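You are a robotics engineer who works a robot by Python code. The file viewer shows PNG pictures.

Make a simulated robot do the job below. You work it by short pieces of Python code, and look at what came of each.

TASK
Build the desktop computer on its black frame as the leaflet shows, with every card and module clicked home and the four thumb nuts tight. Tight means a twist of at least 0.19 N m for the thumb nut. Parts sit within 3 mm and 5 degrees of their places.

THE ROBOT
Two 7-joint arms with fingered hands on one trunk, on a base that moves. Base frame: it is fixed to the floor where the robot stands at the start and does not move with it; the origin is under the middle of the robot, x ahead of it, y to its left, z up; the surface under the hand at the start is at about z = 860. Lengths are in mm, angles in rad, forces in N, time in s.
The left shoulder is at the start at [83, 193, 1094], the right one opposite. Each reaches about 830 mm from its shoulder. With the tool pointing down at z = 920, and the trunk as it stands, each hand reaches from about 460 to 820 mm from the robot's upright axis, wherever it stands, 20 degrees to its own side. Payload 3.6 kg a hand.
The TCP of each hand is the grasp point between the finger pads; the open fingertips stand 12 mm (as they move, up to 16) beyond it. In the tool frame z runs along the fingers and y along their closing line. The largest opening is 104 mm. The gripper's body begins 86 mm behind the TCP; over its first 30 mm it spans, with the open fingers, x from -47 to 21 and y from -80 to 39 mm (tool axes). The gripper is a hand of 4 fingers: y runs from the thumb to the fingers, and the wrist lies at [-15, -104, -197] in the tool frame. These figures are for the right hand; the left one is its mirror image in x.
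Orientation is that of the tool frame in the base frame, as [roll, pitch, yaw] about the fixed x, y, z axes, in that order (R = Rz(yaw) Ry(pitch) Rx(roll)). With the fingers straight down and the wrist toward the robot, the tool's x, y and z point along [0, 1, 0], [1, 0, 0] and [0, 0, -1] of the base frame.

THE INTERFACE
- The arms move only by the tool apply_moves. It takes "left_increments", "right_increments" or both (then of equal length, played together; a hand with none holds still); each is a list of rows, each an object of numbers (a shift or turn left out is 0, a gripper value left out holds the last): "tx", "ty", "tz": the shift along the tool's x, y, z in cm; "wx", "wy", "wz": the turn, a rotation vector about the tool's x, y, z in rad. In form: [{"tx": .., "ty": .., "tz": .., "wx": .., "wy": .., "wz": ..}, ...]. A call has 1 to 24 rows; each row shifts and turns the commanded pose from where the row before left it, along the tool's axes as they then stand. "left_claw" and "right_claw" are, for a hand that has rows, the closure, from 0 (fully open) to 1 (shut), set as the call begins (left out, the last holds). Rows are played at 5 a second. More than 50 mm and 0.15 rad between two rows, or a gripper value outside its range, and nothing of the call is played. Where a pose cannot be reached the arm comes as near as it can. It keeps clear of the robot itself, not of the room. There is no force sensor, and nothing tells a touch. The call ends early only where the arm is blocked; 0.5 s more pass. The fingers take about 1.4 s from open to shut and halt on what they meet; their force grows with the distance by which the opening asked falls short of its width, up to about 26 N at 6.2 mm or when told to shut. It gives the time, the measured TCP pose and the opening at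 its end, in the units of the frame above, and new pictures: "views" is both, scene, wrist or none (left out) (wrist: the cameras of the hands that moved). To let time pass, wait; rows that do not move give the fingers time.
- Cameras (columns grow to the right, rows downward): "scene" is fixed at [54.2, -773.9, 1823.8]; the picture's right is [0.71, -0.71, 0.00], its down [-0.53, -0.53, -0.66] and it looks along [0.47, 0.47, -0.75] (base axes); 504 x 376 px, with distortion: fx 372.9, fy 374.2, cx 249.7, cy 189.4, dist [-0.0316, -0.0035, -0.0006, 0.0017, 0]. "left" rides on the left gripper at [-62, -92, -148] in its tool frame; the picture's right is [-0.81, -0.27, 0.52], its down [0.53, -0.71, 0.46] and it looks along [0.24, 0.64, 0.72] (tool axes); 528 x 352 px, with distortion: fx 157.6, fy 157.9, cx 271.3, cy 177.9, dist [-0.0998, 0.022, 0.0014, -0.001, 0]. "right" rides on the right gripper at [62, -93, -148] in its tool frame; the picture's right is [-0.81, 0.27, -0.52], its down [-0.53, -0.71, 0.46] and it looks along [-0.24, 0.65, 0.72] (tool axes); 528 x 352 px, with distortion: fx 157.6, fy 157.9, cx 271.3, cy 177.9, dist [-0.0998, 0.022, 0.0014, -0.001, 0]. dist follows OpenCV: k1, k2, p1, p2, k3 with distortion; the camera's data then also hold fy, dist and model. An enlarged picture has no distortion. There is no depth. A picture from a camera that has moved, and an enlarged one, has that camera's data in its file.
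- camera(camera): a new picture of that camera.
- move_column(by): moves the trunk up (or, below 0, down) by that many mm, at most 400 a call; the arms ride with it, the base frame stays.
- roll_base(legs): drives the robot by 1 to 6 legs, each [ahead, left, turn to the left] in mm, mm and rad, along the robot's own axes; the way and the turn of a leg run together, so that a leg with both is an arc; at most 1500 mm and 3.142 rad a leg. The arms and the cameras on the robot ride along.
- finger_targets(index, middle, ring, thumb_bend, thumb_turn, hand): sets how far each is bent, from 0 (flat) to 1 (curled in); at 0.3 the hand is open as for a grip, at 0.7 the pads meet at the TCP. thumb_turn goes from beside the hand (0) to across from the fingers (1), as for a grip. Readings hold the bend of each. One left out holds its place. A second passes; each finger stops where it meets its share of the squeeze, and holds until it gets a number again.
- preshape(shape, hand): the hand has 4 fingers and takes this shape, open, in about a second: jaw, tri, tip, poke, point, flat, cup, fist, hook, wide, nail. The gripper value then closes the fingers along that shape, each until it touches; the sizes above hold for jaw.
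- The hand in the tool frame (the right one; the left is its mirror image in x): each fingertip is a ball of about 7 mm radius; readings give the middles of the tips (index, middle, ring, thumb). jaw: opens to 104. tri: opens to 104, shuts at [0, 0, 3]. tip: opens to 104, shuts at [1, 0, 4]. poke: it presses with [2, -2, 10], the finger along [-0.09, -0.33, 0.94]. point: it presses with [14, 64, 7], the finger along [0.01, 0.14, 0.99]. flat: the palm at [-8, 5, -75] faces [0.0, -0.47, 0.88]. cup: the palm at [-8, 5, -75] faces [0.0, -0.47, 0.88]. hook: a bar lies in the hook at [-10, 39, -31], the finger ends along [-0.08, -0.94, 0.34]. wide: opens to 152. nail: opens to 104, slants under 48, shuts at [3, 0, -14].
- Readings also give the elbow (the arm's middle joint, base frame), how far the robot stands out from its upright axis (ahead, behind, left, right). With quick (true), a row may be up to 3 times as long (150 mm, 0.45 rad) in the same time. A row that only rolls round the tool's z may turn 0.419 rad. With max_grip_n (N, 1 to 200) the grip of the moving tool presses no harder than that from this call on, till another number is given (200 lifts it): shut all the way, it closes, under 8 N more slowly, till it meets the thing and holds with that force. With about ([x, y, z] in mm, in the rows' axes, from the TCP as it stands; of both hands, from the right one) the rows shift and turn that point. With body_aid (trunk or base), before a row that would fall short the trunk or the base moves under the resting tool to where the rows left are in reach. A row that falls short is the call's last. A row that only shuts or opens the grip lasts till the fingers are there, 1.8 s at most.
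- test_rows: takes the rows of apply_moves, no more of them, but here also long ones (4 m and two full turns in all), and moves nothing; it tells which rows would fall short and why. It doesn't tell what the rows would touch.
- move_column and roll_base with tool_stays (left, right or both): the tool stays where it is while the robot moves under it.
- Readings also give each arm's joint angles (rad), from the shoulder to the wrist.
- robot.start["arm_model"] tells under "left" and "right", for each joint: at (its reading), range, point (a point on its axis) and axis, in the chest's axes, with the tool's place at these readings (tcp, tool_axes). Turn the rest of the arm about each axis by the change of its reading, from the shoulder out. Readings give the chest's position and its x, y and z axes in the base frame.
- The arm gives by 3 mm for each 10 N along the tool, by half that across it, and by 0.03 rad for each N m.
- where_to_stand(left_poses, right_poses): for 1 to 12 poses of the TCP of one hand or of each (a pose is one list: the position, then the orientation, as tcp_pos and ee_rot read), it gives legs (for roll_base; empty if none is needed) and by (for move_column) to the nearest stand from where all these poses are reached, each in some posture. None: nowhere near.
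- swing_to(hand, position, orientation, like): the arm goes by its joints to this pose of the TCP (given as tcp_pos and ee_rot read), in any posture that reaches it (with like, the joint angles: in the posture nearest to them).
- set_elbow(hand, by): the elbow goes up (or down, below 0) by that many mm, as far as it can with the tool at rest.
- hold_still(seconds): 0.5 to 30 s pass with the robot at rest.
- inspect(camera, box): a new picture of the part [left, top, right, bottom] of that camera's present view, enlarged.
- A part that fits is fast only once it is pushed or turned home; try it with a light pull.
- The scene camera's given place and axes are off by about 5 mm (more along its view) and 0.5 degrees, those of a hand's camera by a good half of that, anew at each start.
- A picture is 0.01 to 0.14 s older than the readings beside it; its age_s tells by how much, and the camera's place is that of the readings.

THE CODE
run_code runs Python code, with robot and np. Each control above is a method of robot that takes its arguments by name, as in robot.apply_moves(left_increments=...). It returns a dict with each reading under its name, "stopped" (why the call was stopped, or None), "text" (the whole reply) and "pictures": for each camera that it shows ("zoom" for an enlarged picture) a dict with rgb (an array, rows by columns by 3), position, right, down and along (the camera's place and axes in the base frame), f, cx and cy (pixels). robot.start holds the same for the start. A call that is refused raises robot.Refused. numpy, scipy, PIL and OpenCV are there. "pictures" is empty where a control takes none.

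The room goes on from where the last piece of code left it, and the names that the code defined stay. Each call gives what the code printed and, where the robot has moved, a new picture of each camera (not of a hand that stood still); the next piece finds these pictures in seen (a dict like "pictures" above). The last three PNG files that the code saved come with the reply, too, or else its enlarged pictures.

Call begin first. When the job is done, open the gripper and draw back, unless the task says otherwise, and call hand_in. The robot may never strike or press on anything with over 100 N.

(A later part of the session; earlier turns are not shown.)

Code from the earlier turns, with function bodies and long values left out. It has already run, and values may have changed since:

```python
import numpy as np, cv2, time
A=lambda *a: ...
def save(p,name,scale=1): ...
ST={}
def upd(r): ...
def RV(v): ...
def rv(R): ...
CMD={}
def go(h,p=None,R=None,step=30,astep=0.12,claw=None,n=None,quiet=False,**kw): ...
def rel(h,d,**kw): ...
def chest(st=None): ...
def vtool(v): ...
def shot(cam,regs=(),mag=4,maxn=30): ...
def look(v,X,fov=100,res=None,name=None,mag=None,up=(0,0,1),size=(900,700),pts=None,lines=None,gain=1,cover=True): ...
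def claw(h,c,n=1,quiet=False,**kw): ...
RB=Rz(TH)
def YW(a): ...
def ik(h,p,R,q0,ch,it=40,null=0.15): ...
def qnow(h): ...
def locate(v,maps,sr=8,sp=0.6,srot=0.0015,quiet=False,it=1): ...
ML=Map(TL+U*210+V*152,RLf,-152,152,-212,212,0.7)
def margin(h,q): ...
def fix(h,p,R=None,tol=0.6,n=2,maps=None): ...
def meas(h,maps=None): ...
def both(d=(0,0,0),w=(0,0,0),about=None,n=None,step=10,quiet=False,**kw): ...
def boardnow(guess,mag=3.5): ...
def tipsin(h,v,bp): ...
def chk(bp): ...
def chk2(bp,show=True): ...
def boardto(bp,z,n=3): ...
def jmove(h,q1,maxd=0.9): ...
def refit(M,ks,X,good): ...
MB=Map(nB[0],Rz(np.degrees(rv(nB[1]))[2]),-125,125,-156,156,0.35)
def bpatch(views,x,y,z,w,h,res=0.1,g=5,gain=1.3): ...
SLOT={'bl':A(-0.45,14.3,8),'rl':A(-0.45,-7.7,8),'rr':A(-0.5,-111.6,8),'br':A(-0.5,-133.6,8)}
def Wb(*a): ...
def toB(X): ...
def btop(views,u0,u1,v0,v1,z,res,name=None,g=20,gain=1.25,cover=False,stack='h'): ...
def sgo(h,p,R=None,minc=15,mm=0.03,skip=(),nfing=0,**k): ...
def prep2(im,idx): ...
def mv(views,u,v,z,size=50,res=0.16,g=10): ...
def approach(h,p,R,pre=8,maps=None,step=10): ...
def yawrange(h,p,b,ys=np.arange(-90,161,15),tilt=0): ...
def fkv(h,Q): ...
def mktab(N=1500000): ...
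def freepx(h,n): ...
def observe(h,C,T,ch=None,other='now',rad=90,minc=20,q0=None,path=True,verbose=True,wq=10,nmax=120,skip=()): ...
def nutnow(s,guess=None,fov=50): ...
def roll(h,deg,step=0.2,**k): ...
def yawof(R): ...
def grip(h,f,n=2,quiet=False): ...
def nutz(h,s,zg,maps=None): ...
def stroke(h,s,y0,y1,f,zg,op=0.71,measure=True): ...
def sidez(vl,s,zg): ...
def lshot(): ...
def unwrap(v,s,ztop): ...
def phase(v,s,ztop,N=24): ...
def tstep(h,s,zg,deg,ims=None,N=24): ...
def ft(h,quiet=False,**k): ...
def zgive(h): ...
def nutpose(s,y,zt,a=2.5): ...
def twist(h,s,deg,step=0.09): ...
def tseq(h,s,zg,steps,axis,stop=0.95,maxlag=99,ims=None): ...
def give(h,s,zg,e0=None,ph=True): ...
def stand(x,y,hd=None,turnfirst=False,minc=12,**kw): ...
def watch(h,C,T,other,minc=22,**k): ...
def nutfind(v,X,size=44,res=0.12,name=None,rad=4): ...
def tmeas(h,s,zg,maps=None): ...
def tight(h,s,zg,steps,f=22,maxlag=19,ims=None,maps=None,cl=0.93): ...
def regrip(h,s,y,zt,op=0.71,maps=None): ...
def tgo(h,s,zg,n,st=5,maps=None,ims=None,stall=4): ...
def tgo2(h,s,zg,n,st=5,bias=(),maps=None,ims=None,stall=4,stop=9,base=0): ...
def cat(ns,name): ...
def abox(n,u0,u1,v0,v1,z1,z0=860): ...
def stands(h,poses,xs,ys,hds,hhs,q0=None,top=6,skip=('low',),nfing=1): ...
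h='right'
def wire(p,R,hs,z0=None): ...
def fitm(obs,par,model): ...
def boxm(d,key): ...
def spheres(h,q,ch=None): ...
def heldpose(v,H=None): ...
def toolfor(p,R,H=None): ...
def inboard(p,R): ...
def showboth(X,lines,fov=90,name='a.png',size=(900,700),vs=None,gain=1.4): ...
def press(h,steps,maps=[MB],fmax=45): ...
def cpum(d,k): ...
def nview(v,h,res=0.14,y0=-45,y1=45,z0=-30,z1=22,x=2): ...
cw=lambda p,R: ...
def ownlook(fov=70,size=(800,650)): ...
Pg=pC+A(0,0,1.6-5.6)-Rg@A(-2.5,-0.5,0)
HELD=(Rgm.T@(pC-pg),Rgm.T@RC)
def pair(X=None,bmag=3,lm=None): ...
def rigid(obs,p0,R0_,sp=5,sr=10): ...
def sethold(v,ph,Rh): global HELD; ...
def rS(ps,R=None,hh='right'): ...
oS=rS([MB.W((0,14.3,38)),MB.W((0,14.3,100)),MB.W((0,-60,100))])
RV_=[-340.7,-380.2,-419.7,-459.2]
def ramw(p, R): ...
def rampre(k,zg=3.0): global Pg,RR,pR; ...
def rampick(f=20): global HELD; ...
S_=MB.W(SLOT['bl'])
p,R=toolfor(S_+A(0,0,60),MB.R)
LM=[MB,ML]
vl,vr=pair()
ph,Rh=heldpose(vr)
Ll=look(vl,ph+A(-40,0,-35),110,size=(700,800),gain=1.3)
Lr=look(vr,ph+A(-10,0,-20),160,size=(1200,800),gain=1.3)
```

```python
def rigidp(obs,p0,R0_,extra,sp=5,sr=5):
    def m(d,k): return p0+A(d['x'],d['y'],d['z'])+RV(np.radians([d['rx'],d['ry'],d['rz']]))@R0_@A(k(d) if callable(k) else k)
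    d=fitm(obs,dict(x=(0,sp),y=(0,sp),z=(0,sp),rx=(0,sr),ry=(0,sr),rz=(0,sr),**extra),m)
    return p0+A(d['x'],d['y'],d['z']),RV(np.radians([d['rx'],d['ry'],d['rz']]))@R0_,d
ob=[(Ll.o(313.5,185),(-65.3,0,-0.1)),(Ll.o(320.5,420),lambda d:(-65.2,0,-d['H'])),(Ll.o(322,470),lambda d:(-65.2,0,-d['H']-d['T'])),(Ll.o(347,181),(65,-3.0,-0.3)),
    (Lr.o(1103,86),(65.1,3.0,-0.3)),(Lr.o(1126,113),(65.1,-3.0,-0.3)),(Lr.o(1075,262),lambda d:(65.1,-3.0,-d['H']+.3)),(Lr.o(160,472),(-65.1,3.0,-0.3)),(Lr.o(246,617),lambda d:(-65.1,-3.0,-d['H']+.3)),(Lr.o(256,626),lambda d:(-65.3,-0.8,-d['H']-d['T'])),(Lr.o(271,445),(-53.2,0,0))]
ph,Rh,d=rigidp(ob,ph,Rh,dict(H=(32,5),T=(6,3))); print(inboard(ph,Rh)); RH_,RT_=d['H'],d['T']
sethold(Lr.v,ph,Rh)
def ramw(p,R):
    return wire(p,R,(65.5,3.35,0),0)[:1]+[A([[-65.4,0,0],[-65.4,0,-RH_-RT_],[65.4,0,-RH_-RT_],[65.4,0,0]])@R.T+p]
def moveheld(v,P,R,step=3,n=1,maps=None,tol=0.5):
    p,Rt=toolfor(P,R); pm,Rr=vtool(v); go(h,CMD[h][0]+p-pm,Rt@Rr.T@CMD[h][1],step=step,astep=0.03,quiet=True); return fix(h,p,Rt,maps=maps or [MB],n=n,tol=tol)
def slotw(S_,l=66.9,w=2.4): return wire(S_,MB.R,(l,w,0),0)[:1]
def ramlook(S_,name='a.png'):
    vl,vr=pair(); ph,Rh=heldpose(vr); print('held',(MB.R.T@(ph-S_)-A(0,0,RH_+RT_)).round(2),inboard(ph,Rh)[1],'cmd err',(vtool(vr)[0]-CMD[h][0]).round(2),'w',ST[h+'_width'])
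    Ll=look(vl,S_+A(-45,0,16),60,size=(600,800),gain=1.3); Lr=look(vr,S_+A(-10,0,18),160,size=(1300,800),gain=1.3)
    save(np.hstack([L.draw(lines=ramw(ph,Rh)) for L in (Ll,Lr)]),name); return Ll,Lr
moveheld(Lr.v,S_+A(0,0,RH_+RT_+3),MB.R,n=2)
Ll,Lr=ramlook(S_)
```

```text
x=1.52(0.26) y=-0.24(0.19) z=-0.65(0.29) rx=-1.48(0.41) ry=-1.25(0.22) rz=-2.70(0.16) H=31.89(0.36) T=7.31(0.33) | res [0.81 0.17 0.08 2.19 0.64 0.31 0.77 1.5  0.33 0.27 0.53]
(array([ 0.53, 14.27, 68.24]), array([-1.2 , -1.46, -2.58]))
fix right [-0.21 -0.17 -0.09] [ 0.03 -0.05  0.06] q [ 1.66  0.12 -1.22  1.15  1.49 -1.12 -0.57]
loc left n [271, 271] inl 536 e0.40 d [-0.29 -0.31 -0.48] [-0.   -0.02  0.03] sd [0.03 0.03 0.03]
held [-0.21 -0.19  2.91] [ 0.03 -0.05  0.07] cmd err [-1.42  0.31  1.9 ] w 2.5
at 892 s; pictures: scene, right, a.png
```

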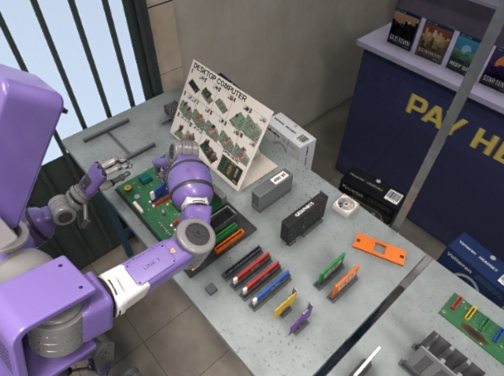

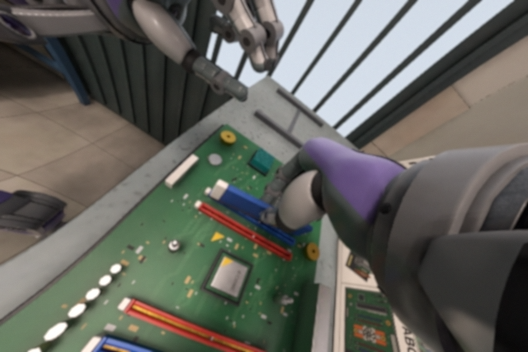

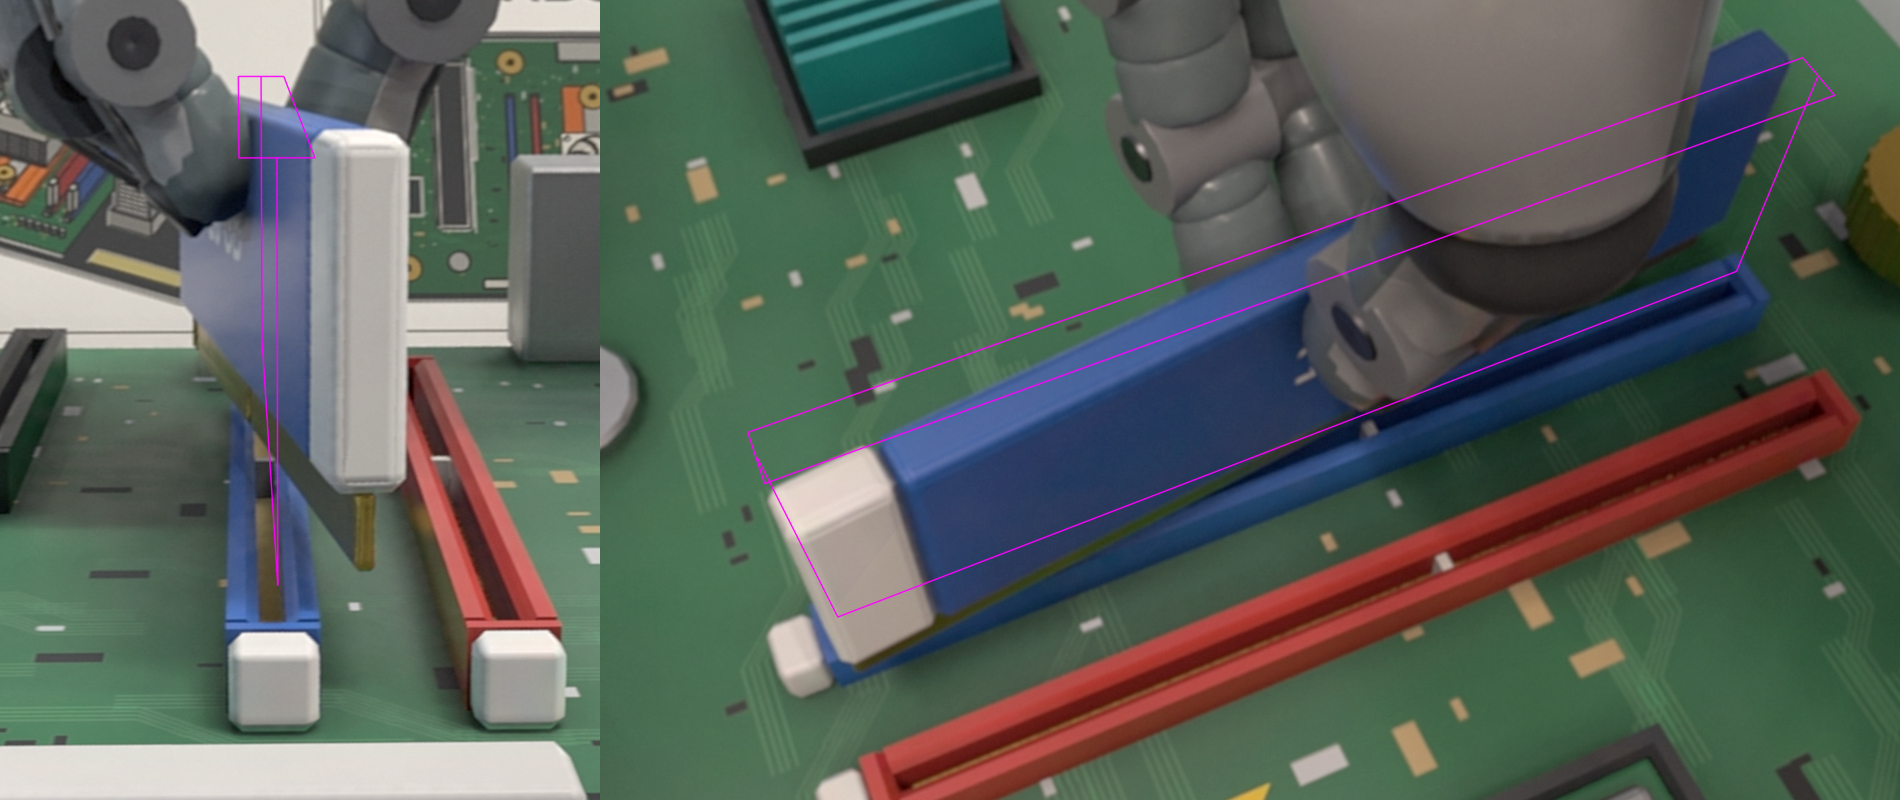

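```python
ims=[]; print(ST['right_fingertips'],ST['right_bend'])
VL=Ll.v.fix
def lsh():
    v=shot('left'); v.fix=VL; return v
for i in range(4):
    upd(robot.hold_still(seconds=1.5)); print(ST['right_fingertips'],ST['right_width'])
    ims.append(look(lsh(),S_+A(-45,0,16),45,size=(450,800),gain=1.3).im)
save(np.hstack(ims),'a.png')
```

```text
[[6.5, 6.9, 2.6], [-7.9, 8.3, 3.3], [-25.7, -3.9, -66.6], [-2.3, -8.5, 3.0]] [0.7, 0.69, 1.0, 0.69, 1.0]
[[6.5, 6.9, 2.6], [-7.5, 8.0, 3.3], [-25.7, -3.9, -66.6], [-0.6, -8.1, 2.9]] 2.5
[[10.3, 6.8, 2.9], [-4.6, 8.3, 4.2], [-25.7, -3.9, -66.6], [0.2, -8.6, 3.3]] 1.7
[[8.2, 8.0, 4.1], [-6.0, 7.8, 2.7], [-25.7, -3.9, -66.6], [1.8, -8.7, 2.9]] 1.2
[[8.7, 10.0, 4.3], [-9.0, 7.1, 3.2], [-25.7, -3.9, -66.6], [4.5, -7.5, 2.4]] 2.9
at 898 s; pictures: scene, a.png
```

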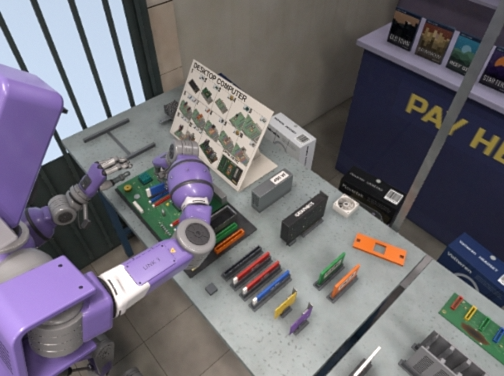

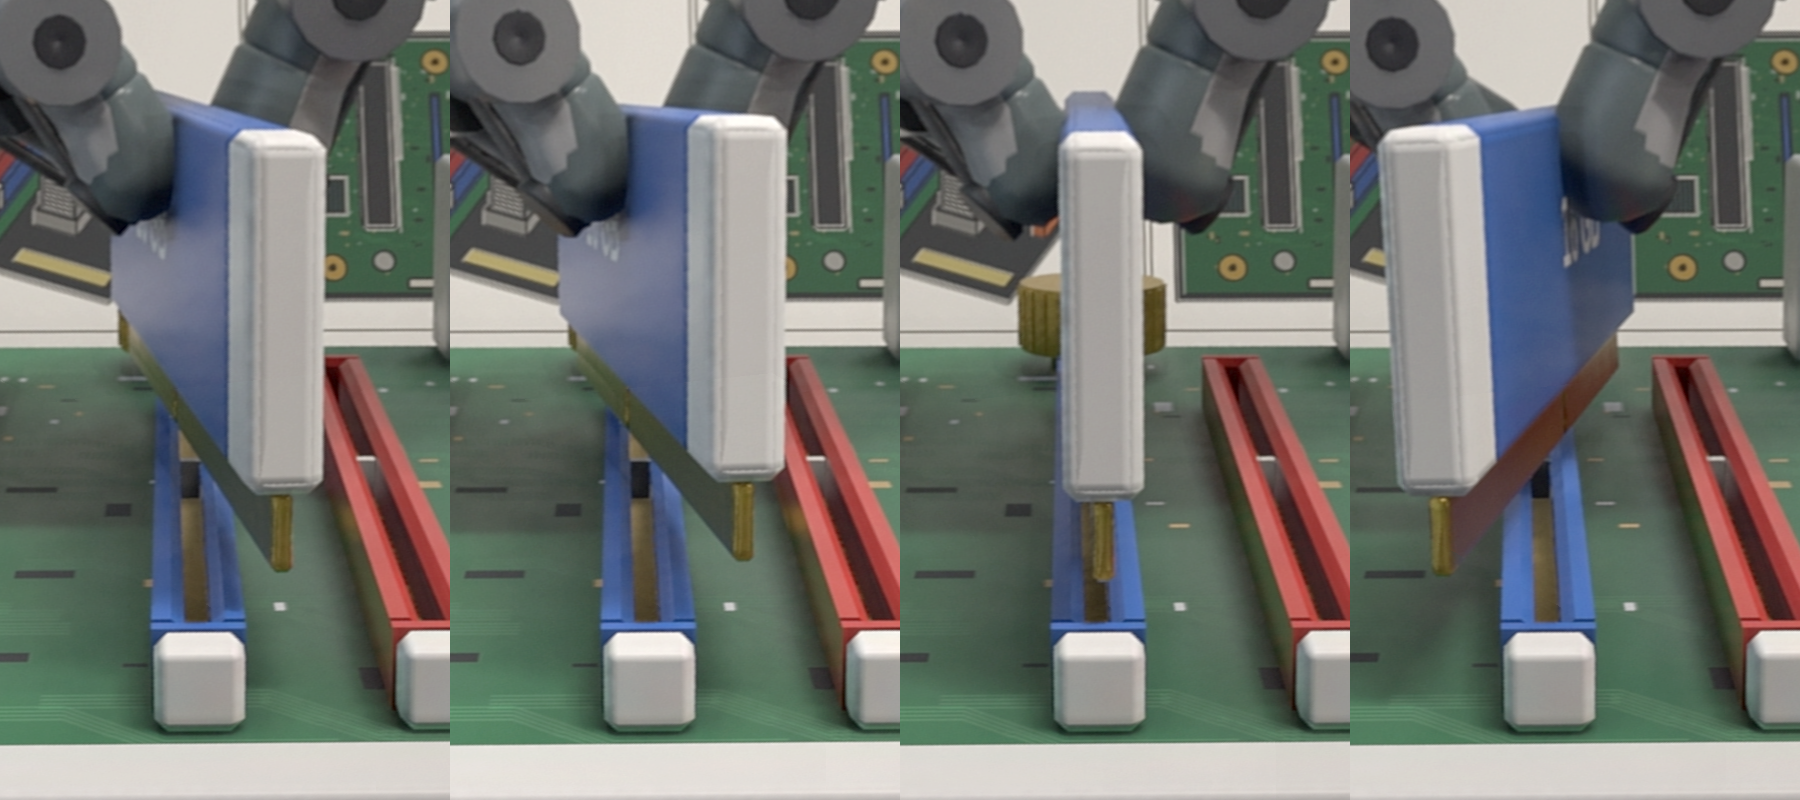

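```python
def track(n,dt=0.7,pics=True):
    ims=[]
    for i in range(n):
        upd(robot.hold_still(seconds=dt)); t=A(ST['right_fingertips'])[[0,1,3]]; print(t.tolist(),ST['right_width'])
        if pics: ims.append(look(lsh(),S_+A(-45,0,16),40,size=(240,480),gain=1.3,mag=5).im)
    if pics: save(np.hstack(ims),'a.png')
claw(h,1.0,max_grip_n=8); track(8,1.0)
```

```text
right claw 1.0 w 3.0 [[10.0, 9.3, 4.5], [-9.0, 7.1, 3.2], [-25.7, -3.9, -66.6], [2.2, -9.3, 3.4]] [0.68, 0.7, 1.0, 0.69, 1.0] 
[[8.5, 8.9, 4.9], [-9.1, 9.2, 4.0], [-0.2, -9.8, 3.6]] 4.3
[[8.3, 9.6, 3.3], [-9.1, 9.2, 4.0], [-0.2, -9.8, 3.6]] 3.0
[[8.3, 9.6, 3.3], [-9.1, 9.2, 4.0], [-0.2, -9.8, 3.6]] 3.0
[[8.3, 9.6, 3.3], [-9.1, 9.2, 4.0], [-0.2, -9.8, 3.6]] 3.0
[[8.3, 9.6, 3.3], [-9.1, 9.2, 4.0], [-0.2, -9.8, 3.6]] 3.0
[[7.8, 8.0, 3.4], [-9.1, 9.2, 4.0], [-1.3, -9.5, 4.1]] 3.2
[[7.8, 8.0, 3.4], [-9.1, 9.2, 4.0], [-1.3, -9.5, 4.1]] 2.8
[[7.8, 8.0, 3.4], [-9.1, 9.2, 4.0], [-1.3, -9.5, 4.1]] 2.8
at 906 s; pictures: scene, a.png
```

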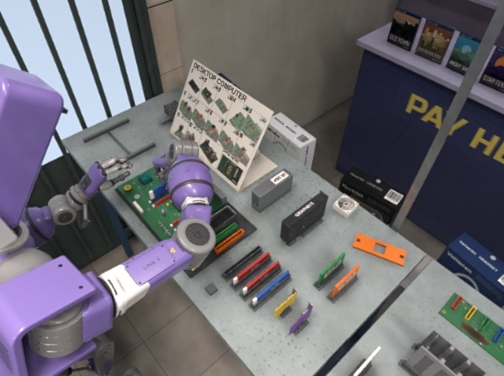

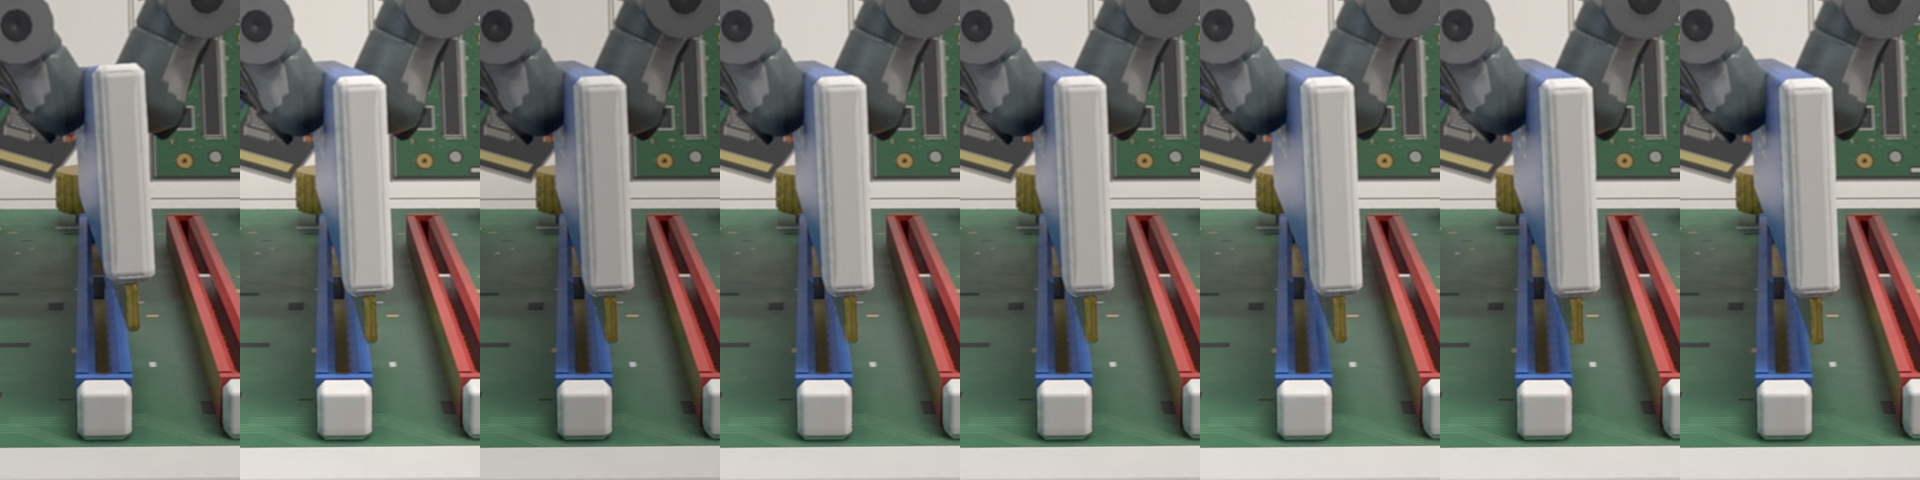

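```python
src='''
def bx(x0,x1,y0,y1,z0,z1,r=0.3): return (A((x0+x1)/2,(y0+y1)/2,(z0+z1)/2),A(abs(x1-x0)/2,abs(y1-y0)/2,abs(z1-z0)/2),r)
def siled(boxes,C,ds=1.5):
    """silhouette points of rounded boxes, seen from C (object axes)"""
    Xs=[];Ts=[];Bi=[]
    for bi,(c,hs,r) in enumerate(boxes):
        g=np.maximum(hs-r,0.01)
        for a in range(3):
            b,e=(a+1)%3,(a+2)%3; n=max(2,int(2*g[a]/ds)); s=(np.arange(n)+.5)/n*2*g[a]-g[a]
            for sb in (1,-1):
                for se in (1,-1):
                    x0=c.copy(); x0[b]+=sb*g[b]; x0[e]+=se*g[e]; d=C-x0
                    if (d[b]*sb>0)==(d[e]*se>0): continue
                    nn=np.zeros(3); nn[b],nn[e]=sb*abs(d[e]),se*abs(d[b]); nn/=np.linalg.norm(nn)
                    t=np.eye(3)[a]; Xs.append(x0+nn*r+s[:,None]*t); Ts.append(np.tile(t,(n,1))); Bi.append(np.full(n,bi))
    X=np.vstack(Xs); T=np.vstack(Ts); Bi=np.concatenate(Bi); D=C-X; D=D/np.linalg.norm(D,axis=1)[:,None]; D=np.where(np.abs(D)<1e-9,1e-9,D); keep=np.ones(len(X),bool)
    for bi,(c,hs,r) in enumerate(boxes):
        g=np.maximum(hs-0.35*r-0.02,0.01); t1=(c-g-X)/D; t2=(c+g-X)/D; lo=np.minimum(t1,t2).max(1); hi=np.maximum(t1,t2).min(1)
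        keep&=~((hi>np.maximum(lo,0.05))&(Bi!=bi))
    return X[keep],T[keep]
def handocc(v,X,tp):
    p,R=tp; g=max(ST[h+'_width'],0)/2+2; m=1 if h=='right' else -1; S=[]
    for x in ((8.5,-8.5) if ST[h+'_shape']!='tip' else (0,)): S+=[(x,g+7,3,8.5),(x,g+13,-6,9),(x,g+18,-14,11),(x,g+22,-26,11),(x,g+25,-38,12)]
    S+=[(0,-g-7,3,9.5),(0,-g-11,-6,10),(0,-g-15,-17,13),(0,-g-17,-30,12),(0,-g-20,-44,13),(0,-38,-66,22),(-8,-50,-100,33)]
    S=A(S); c=p+(S[:,:3]*A(m,1,1))@R.T; P=v.P[0]; D=X-P; L=np.linalg.norm(D,axis=1); D=D/L[:,None]; t=(c-P)@D.T
    d2=((c-P)**2).sum(1)[:,None]-t*t
    return ((d2<S[:,3:]**2)&(t<L[None]-2)).any(0)
def efit(Ls,boxes,p0,R0_,starts=(),sp=(4,4,4),sr=(4,4,4),tp=None,ws=(3,2,1.2,0.7,0.5),piv=(0,0,0),mask=None,quiet=False,ds=1.5):
    Is=[cv2.GaussianBlur(np.log(L.im.astype(np.float32)+20),(0,0),max(1.0,0.16/L.res)) for L in Ls]; piv=A(piv); c0=p0+R0_@piv
    def ps(x): R=R0_@RV(np.radians(x[3:])); return c0+R0_@x[:3]-R@piv,R
    def probe(x,w):
        p,R=ps(x); out=[]
        for L,I in zip(Ls,Is):
            X,T=siled(boxes,R.T@(L.v.P[0]-p),ds); Xw=X@R.T+p; u=L.px(Xw); t=L.px(Xw+T@R.T*0.2)-u; tl=np.linalg.norm(t,axis=1); n=np.stack([-t[:,1],t[:,0]],1)/tl[:,None]
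            k=(u[:,0]>6)&(u[:,1]>6)&(u[:,0]<L.size[0]-6)&(u[:,1]<L.size[1]-6)
            if tp is not None: k&=~handocc(L.v,Xw,tp)
            if mask is not None: k&=mask(Xw,L)
            X,u,n,tl=X[k],u[k],n[k],np.minimum(tl[k]*L.res/0.2,1)
            if len(X)==0: continue
            W=max(2,int(w/L.res)); s=np.arange(-W-2,W+3); q=(u[:,None]+n[:,None]*s[None,:,None]).astype(np.float32)
            pr=cv2.remap(I,q[...,0],q[...,1],cv2.INTER_LINEAR,borderMode=cv2.BORDER_REPLICATE); g=np.linalg.norm(pr[:,2:]-pr[:,:-2],axis=-1)/2/L.res; s=s[1:-1]
            f=g/(g+0.35); pk=(g[:,1:-1]>=g[:,2:])&(g[:,1:-1]>=g[:,:-2]); sc=np.where(pk,f[:,1:-1]*np.exp(-0.5*(s[1:-1]/W)**2*1.2),0); j=sc.argmax(1)+1; i=np.arange(len(X))
            de=g[i,j-1]-2*g[i,j]+g[i,j+1]; o=s[j]+np.clip(0.5*(g[i,j-1]-g[i,j+1])/np.minimum(de,-1e-6),-.5,.5)
            out.append((L,X,u+n*o[:,None],n,sc.max(1)*tl,f[:,len(s)//2]*tl,tl))
        return out
    sd=np.r_[sp,sr].astype(float); res=[]
    for st in [np.zeros(6)]+[A(s) for s in starts]:
        x=st.copy()
        for w in ws:
            D=probe(x,w)
            def f(x):
                p,R=ps(x); return np.concatenate([((L.px(X@R.T+p)-u)*n).sum(1)*L.res for L,X,u,n,wt,_,_ in D])
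            wt=np.concatenate([d[4] for d in D])
            for it in range(3):
                r=f(x); J=np.stack([(f(x+np.eye(6)[k]*0.01)-r)/0.01 for k in range(6)],1); W_=wt**2/(1+(r/(0.3*w))**2)/0.5**2
                x=x-np.linalg.solve(J.T@(J*W_[:,None])+np.diag(1/sd**2),J.T@(W_*r)+x/sd**2)
        D=probe(x,0.3); res.append((np.mean([d[5].sum()/d[6].sum() for d in D])-0.002*((x/sd)**2).sum(),x,[round(d[5].sum()/d[6].sum(),2) for d in D]))
    res.sort(key=lambda t:-t[0])
    if not quiet: print('efit',res[0][2],res[0][1].round(2),'others',[round(r[0],2) for r in res[:6]])
    return ps(res[0][1])
def drawsil(L,boxes,p,R,lines=None):
    im=L.draw(lines=lines); X,T=siled(boxes,R.T@(L.v.P[0]-p),1.2)
    for u in L.px(X@R.T+p):
        if abs(u).max()<5000: cv2.circle(im,(int(u[0]*16),int(u[1]*16)),14,(255,0,255),-1,cv2.LINE_AA,4)
    return im
def gridst(**k):
    import itertools; ax=dict(x=0,y=1,z=2,rx=3,ry=4,rz=5); out=[]
    for c in itertools.product(*k.values()):
        s=np.zeros(6)
        for n,v in zip(k,c): s[ax[n]]=v
        out.append(s)
    return out
'''
open('lib27.py','w').write(src); exec(src)
RAM=[bx(-53.2,65.5,-3.35,3.35,-32,0,1.1),bx(-65.5,-53.2,-3.35,3.35,-32,0,1.1),bx(-65.2,65.2,-0.8,0.8,-39,-32,0.3)]
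vl,vr=pair(); ph,Rh=heldpose(vr)
Ll=look(vl,S_+A(-45,0,20),60,size=(600,800),gain=1.3); Lr=look(vr,S_+A(-10,0,20),165,size=(1300,800),gain=1.3)
t0=time.time(); ph,Rh=efit([Ll,Lr],RAM,ph,Rh,gridst(rz=(-3,0,3),rx=(-3,0,3),ry=(-1.5,1.5)),tp=vtool(vr),piv=(0,0,-6)); print(time.time()-t0,inboard(ph,Rh))
save(np.hstack([drawsil(L,RAM,ph,Rh) for L in (Ll,Lr)]),'a.png')
```

```text
loc left n [280, 278] inl 546 e0.37 d [-0.24 -0.35 -0.32] [-0.01 -0.01  0.02] sd [0.03 0.03 0.03]
efit [np.float64(0.58), np.float64(0.72)] [-1.6   0.33 -1.48 -3.04  2.55  3.04] others [np.float64(0.64), np.float64(0.64), np.float64(0.62), np.float64(0.54), np.float64(0.54), np.float64(0.53)]
1.4300339221954346 (array([-1.77, 14.58, 48.84]), array([-3.02,  2.46,  3.02]))
at 906 s; pictures: a.png
```

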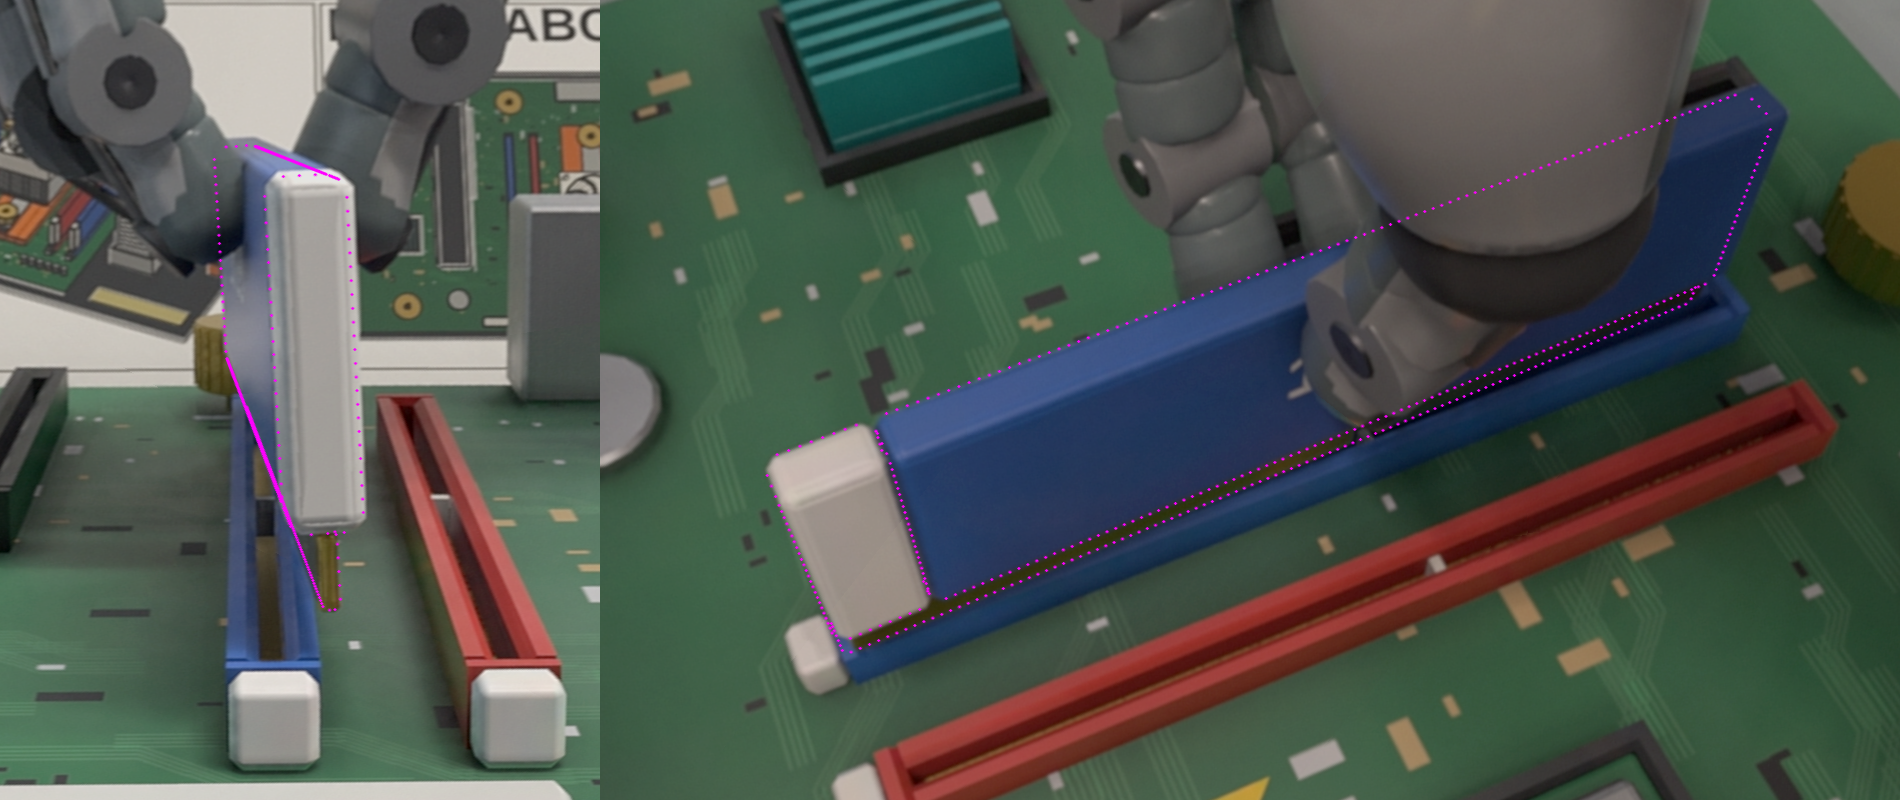

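```python
def mkram(L=133,H=32,t=7,T=7,wl=12,tl=131,r=1.2): return [bx(-L/2+wl,L/2,-t/2,t/2,-H,0,r),bx(-L/2,-L/2+wl,-t/2,t/2,-H,0,r),bx(-tl/2,tl/2,-0.8,0.8,-H-T,-H,0.3)]
tp=vtool(vr)
for kw in [dict(),dict(H=32.7),dict(H=33.3,T=6.5),dict(L=132,tl=130),dict(L=134,H=32.7)]:
    print(kw); p2,R2=efit([Ll,Lr],mkram(**kw),ph+Rh@A(1,0,0.5),Rh,gridst(ry=(-.7,.7)),tp=tp,piv=(0,0,-6),ws=(1.5,1,0.7,0.5))
RAM=mkram(H=32.7); p2,R2=efit([Ll,Lr],RAM,ph+Rh@A(1,0,0.5),Rh,gridst(ry=(-.7,.7)),tp=tp,piv=(0,0,-6),ws=(1.5,1,0.7,0.5))
save(np.hstack([drawsil(L,RAM,p2,R2) for L in (Ll,Lr)]),'a.png')
```

```text
{}
efit [np.float64(0.63), np.float64(0.74)] [-0.02 -0.15 -0.33  0.23 -0.04  0.05] others [np.float64(0.69), np.float64(0.69), np.float64(0.68)]
{'H': 32.7}
efit [np.float64(0.69), np.float64(0.74)] [-0.   -0.42  0.17  1.02 -0.1   0.07] others [np.float64(0.72), np.float64(0.72), np.float64(0.71)]
{'H': 33.3, 'T': 6.5}
efit [np.float64(0.68), np.float64(0.73)] [-0.02 -0.4   0.32  1.26 -0.24  0.07] others [np.float64(0.71), np.float64(0.71), np.float64(0.7)]
{'L': 132, 'tl': 130}
efit [np.float64(0.63), np.float64(0.74)] [-0.49 -0.14 -0.34  0.23 -0.02  0.07] others [np.float64(0.69), np.float64(0.69), np.float64(0.68)]
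{'L': 134, 'H': 32.7}
efit [np.float64(0.68), np.float64(0.74)] [ 0.48 -0.43  0.2   1.01 -0.1   0.06] others [np.float64(0.71), np.float64(0.71), np.float64(0.71)]
efit [np.float64(0.69), np.float64(0.74)] [-0.   -0.42  0.17  1.02 -0.1   0.07] others [np.float64(0.72), np.float64(0.72), np.float64(0.71)]
at 906 s; pictures: a.png
```

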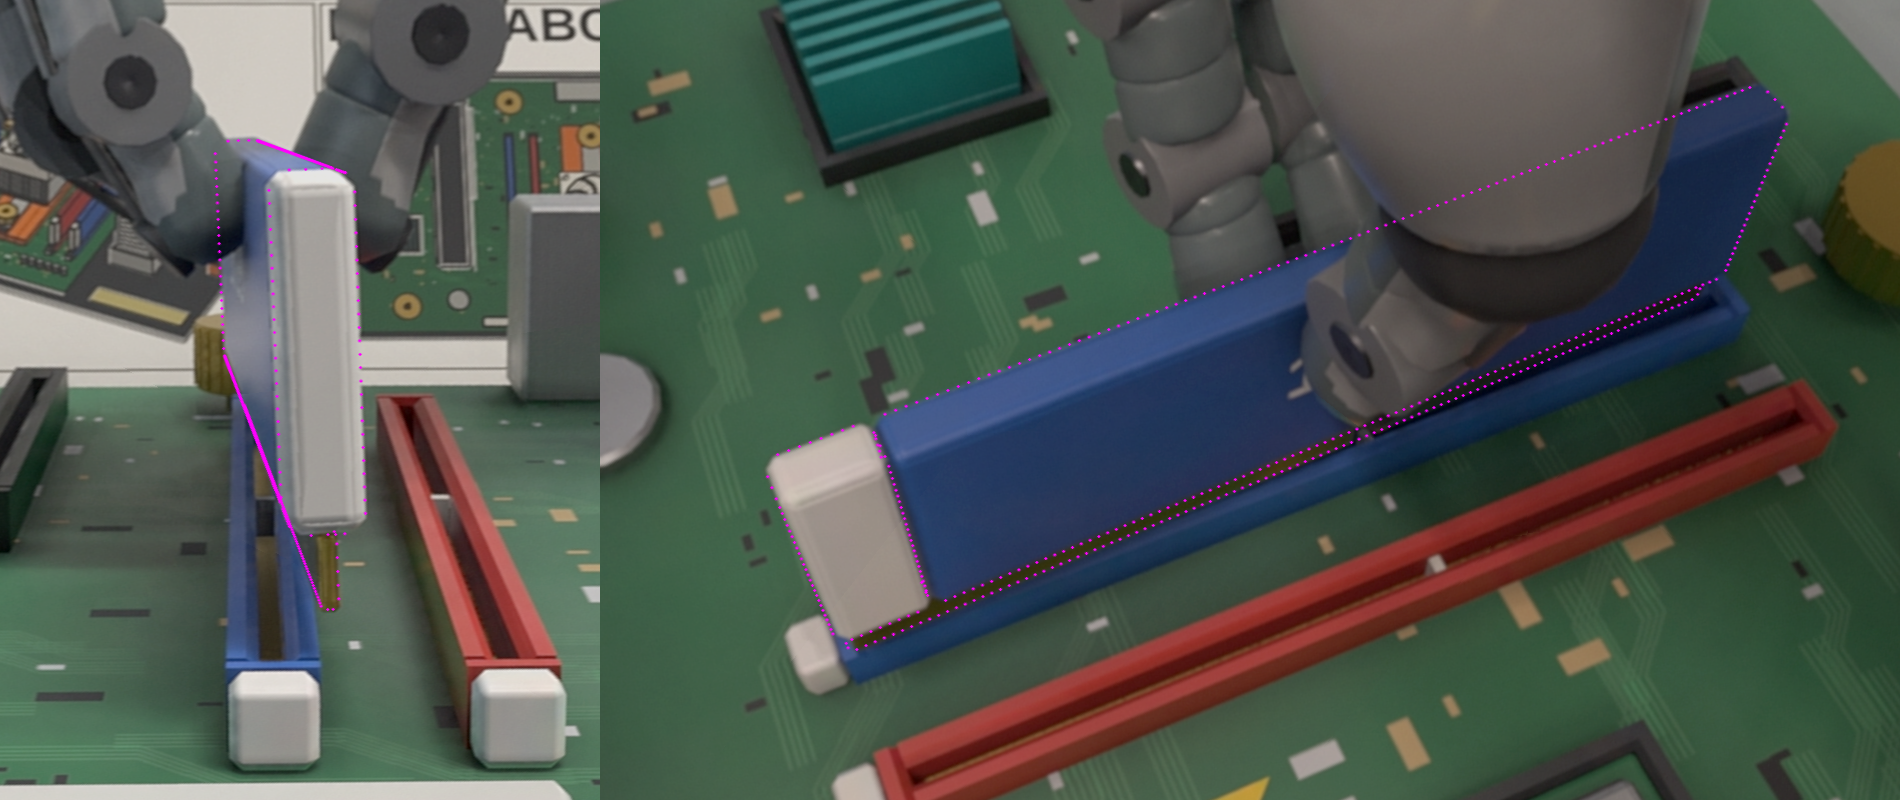

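```python
exec(open('lib27.py').read().replace('(-8,-50,-100,33)','(-6,-50,-100,24)'))
RAM=mkram(H=33,T=6.7,tl=130.6); RHT=39.7; sethold(vr,p2,R2)
src='''
def qpair(full=False):
    global VL
    vr=shot('right',[MB.pts()],2.5,maxn=6); locate(vr,[MB],quiet=True)
    if full: vl=shot('left',[M.pts() for M in LM],3,maxn=6); locate(vl,LM,quiet=True); VL=vl.fix
    else: vl=shot('left',[MB.pts()],3,maxn=4); locate(vl,[MB],quiet=True)
    return vl,vr
def measheld(model,tgt,looks,starts=(),piv=(0,0,-6),name='a.png',lines=None,sp=(3,3,3),sr=(4,4,4),**k):
    vl,vr=qpair(); ph,Rh=heldpose(vr); Ls=looks(vl,vr,ph,Rh)
    p,R=efit(Ls,model,ph,Rh,starts,tp=vtool(vr),piv=piv,sp=sp,sr=sr,**k); sethold(vr,p,R)
    e=tgt[1].T@(p-tgt[0]); print('  off',e.round(2),'rot',np.degrees(rv(tgt[1].T@R)).round(2),'give',(vtool(vr)[0]-CMD[h][0]).round(2),'w',ST[h+'_width'],'t%.0f'%ST['clock'])
    if name: save(np.hstack([drawsil(L,model,p,R,lines) for L in Ls]),name)
    return p,R,vr,Ls
def stepto(v,P,R,step=3,k=1):
    p,Rt=toolfor(P,R); pm,Rr=vtool(v); go(h,CMD[h][0]+(p-pm)*k,Rt@Rr.T@CMD[h][1],step=step,astep=0.03,quiet=True)
def ramlooks(vl,vr,ph,Rh): return [look(vl,ph+Rh@A(-45,0,-24),60,size=(600,800),gain=1.3),look(vr,ph+Rh@A(-8,0,-22),170,size=(1300,800),gain=1.3)]
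'''
open('lib28.py','w').write(src); exec(src)
rel(h,(0,0,4),step=2)
tg=(S_+A(0,0,RHT),MB.R)
p,R,vr,Ls=measheld(RAM,tg,ramlooks,gridst(rz=(-2,2),ry=(-1.5,1.5)))
stepto(vr,tg[0]+A(0,0,3),MB.R); p,R,vr,Ls=measheld(RAM,tg,ramlooks,gridst(rz=(-2,2)))
```

```text
r t907 p [446.3  -2.6 931.9] err [0.6 1.3 2.1] [ 0.3 -0.2  0. ] w 2.8 q [ 1.66  0.12 -1.22  1.15  1.5  -1.13 -0.58] 
efit [np.float64(0.71), np.float64(0.73)] [ 0.14  0.06 -0.27  1.39  1.08  1.89] others [np.float64(0.72), np.float64(0.71), np.float64(0.55), np.float64(0.51), np.float64(0.39)]
  off [1.3  0.14 4.96] rot [-0.59  3.56  4.96] give [0.15 0.4  1.58] w 2.8 t907
efit [np.float64(0.59), np.float64(0.68)] [-0.1   0.1   0.34 -0.29 -0.35 -0.23] others [np.float64(0.64), np.float64(0.62), np.float64(0.55)]
  off [-0.63  0.84  3.25] rot [-0.22  0.04 -0.41] give [-0.31  1.13  1.5 ] w 3.1 t908
at 908 s; pictures: scene, right, a.png
```

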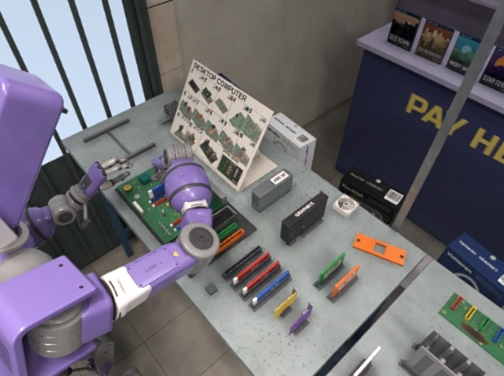

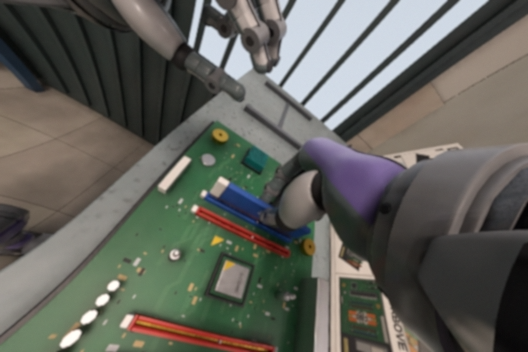

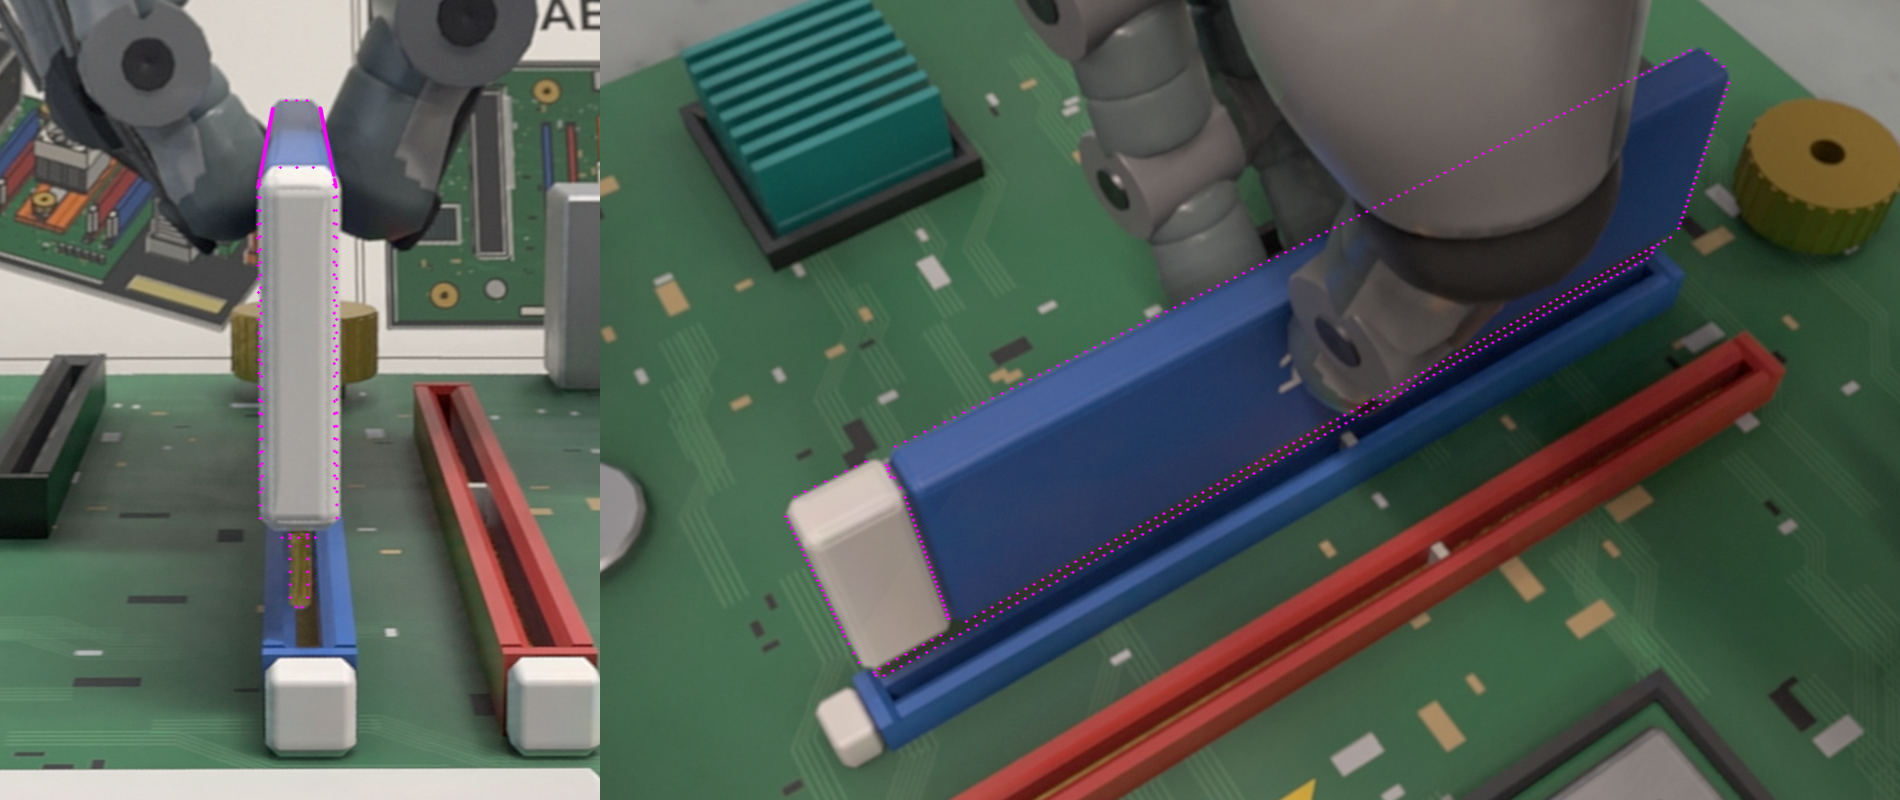

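```python
def ends(p,R,tg,l=65,zb=-39.7):
    return np.array([tg[1].T@(p+R@A(s*l,0,zb)-tg[0]-tg[1]@A(s*l,0,zb)) for s in (-1,1)])
def servo(model,tg,looks,z,vr,tol=0.6,n=4,l=65,zb=-39.7,starts=(),**k):
    for i in range(n):
        stepto(vr,tg[0]+A(0,0,z),tg[1]); p,R,vr,Ls=measheld(model,tg,looks,starts,**k); e=ends(p,R,tg,l,zb); print('   ends',e.round(2).tolist())
        if np.abs(e[:,:2]).max()<tol and abs(e[0,2]-e[1,2])<1.5: return True,vr
    return False,vr
ok,vr=servo(RAM,tg,ramlooks,1.5,vr)
if ok:
    rel(h,(0,0,-5.5),step=2); p,R,vr,Ls=measheld(RAM,tg,ramlooks); print(ends(p,R,tg).round(2))
```

```text
efit [np.float64(0.63), np.float64(0.7)] [ 0.11  0.16 -0.12 -0.93  0.13  0.16] others [np.float64(0.66)]
  off [-0.64 -0.3   1.87] rot [-1.16  0.11  0.26] give [-1.1   0.62  1.99] w 3.3 t909
   ends [[-0.67, -1.4, 1.98], [-0.81, -0.88, 1.79]]
efit [np.float64(0.58), np.float64(0.68)] [-0.06 -0.25  0.26  0.31  0.02 -0.21] others [np.float64(0.63)]
  off [ 0.47 -0.12  1.33] rot [ 0.27 -0.13 -0.47] give [-0.56  0.75  1.56] w 3.3 t909
   ends [[0.61, 0.59, 1.15], [0.44, -0.55, 1.53]]
efit [np.float64(0.63), np.float64(0.67)] [-0.    0.19 -0.13 -0.13  0.02  0.18] others [np.float64(0.65)]
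  off [0.43 0.05 1.98] rot [ 0.11 -0.12  0.21] give [-0.14  0.58  2.17] w 3.3 t910
   ends [[0.58, -0.12, 1.8], [0.39, 0.27, 2.18]]
r t911 p [445.2  -4.1 924.8] err [-0.1  0.3  4.4] [ 0.4 -0.3 -0.4] w 3.4 q [ 1.63  0.17 -1.24  1.29  1.37 -1.03 -0.43] 
efit [np.float64(0.46), np.float64(0.63)] [ 0.04  0.46 -0.47 -2.12  0.8   0.32] others [np.float64(0.55)]
  off [ 0.25  1.09 -1.82] rot [-1.91  0.65  0.51] give [-0.42  0.96  4.34] w 3.4 t911
[[-0.11 -0.81 -1.1 ]
 [-0.34  0.23 -2.47]]
at 911 s; pictures: scene, right, a.png
```

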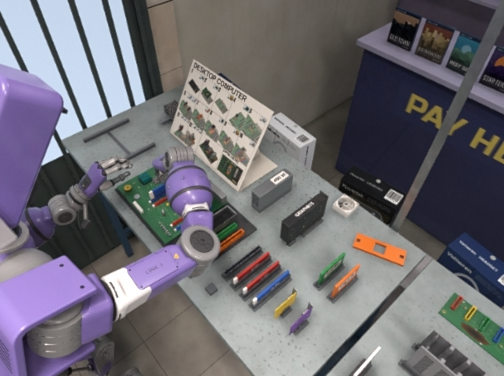

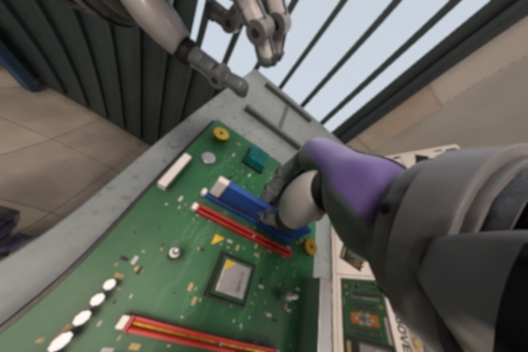

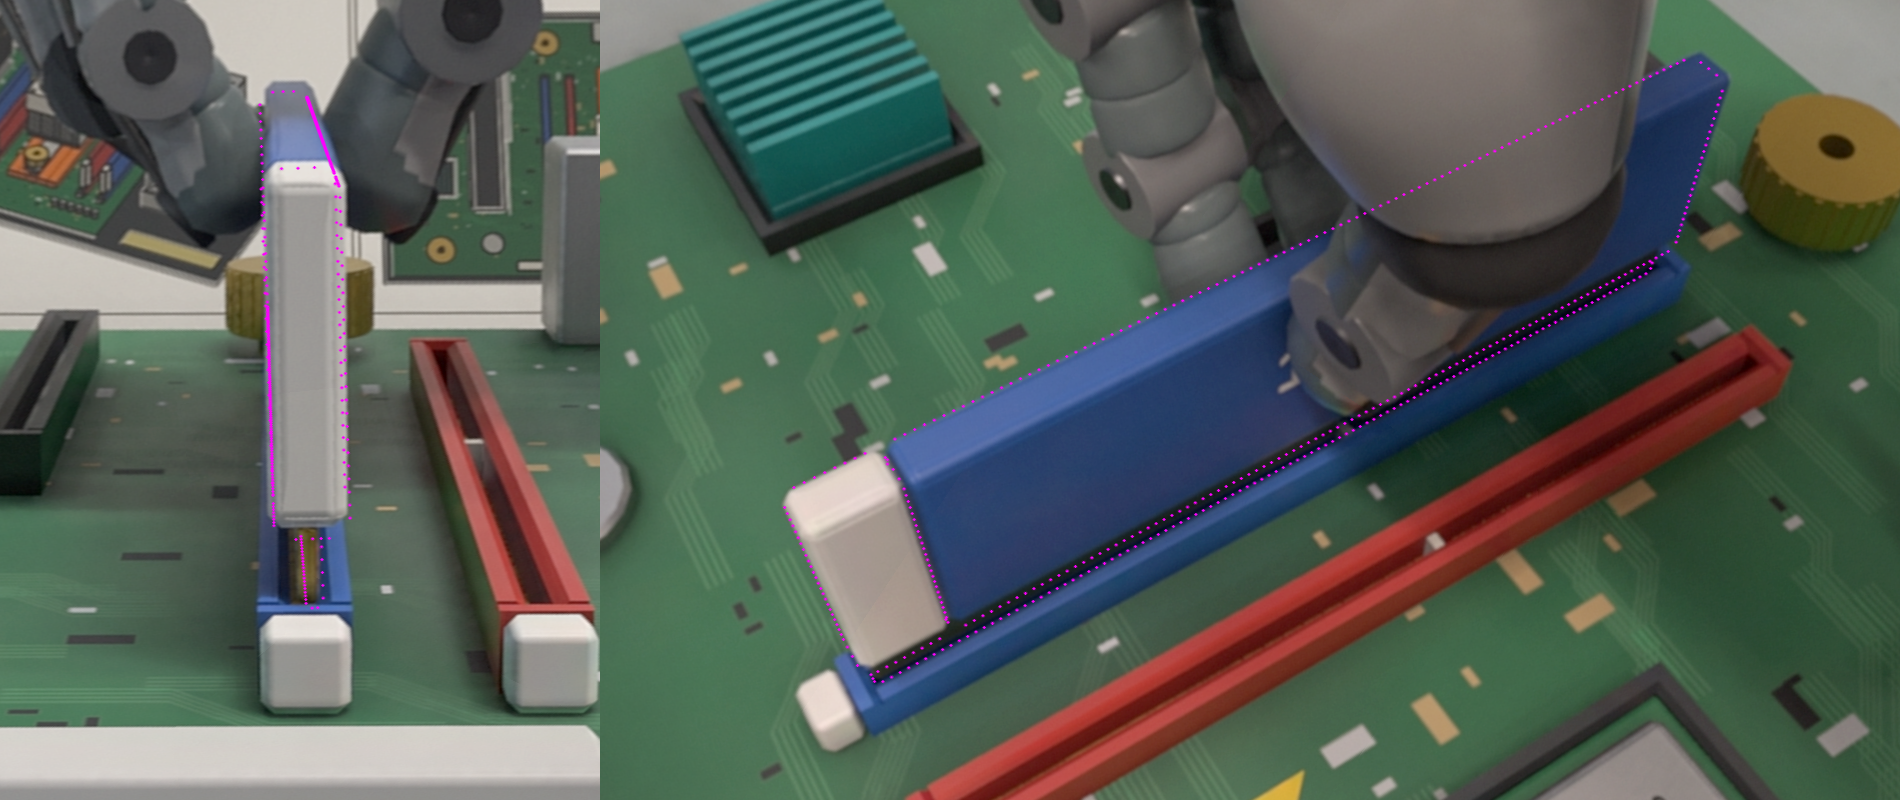

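```python
Lk=[look(vr,S_+MB.R@A(x,0,1),28,size=(620,500),gain=1.8,mag=6) for x in (-62,7.5,62)]
vl=Ls[0].v; La=look(vl,S_+MB.R@A(-66,0,2),22,size=(620,500),gain=1.5,mag=6)
vs5=shot('scene'); Lb=look(vs5,S_+MB.R@A(0,0,10),160,size=(1240,500),gain=1.5,mag=6)
save(np.vstack([np.hstack([L.im for L in Lk]),np.hstack([La.im,Lb.im])]),'a.png')
```

```text
at 911 s; pictures: a.png
```

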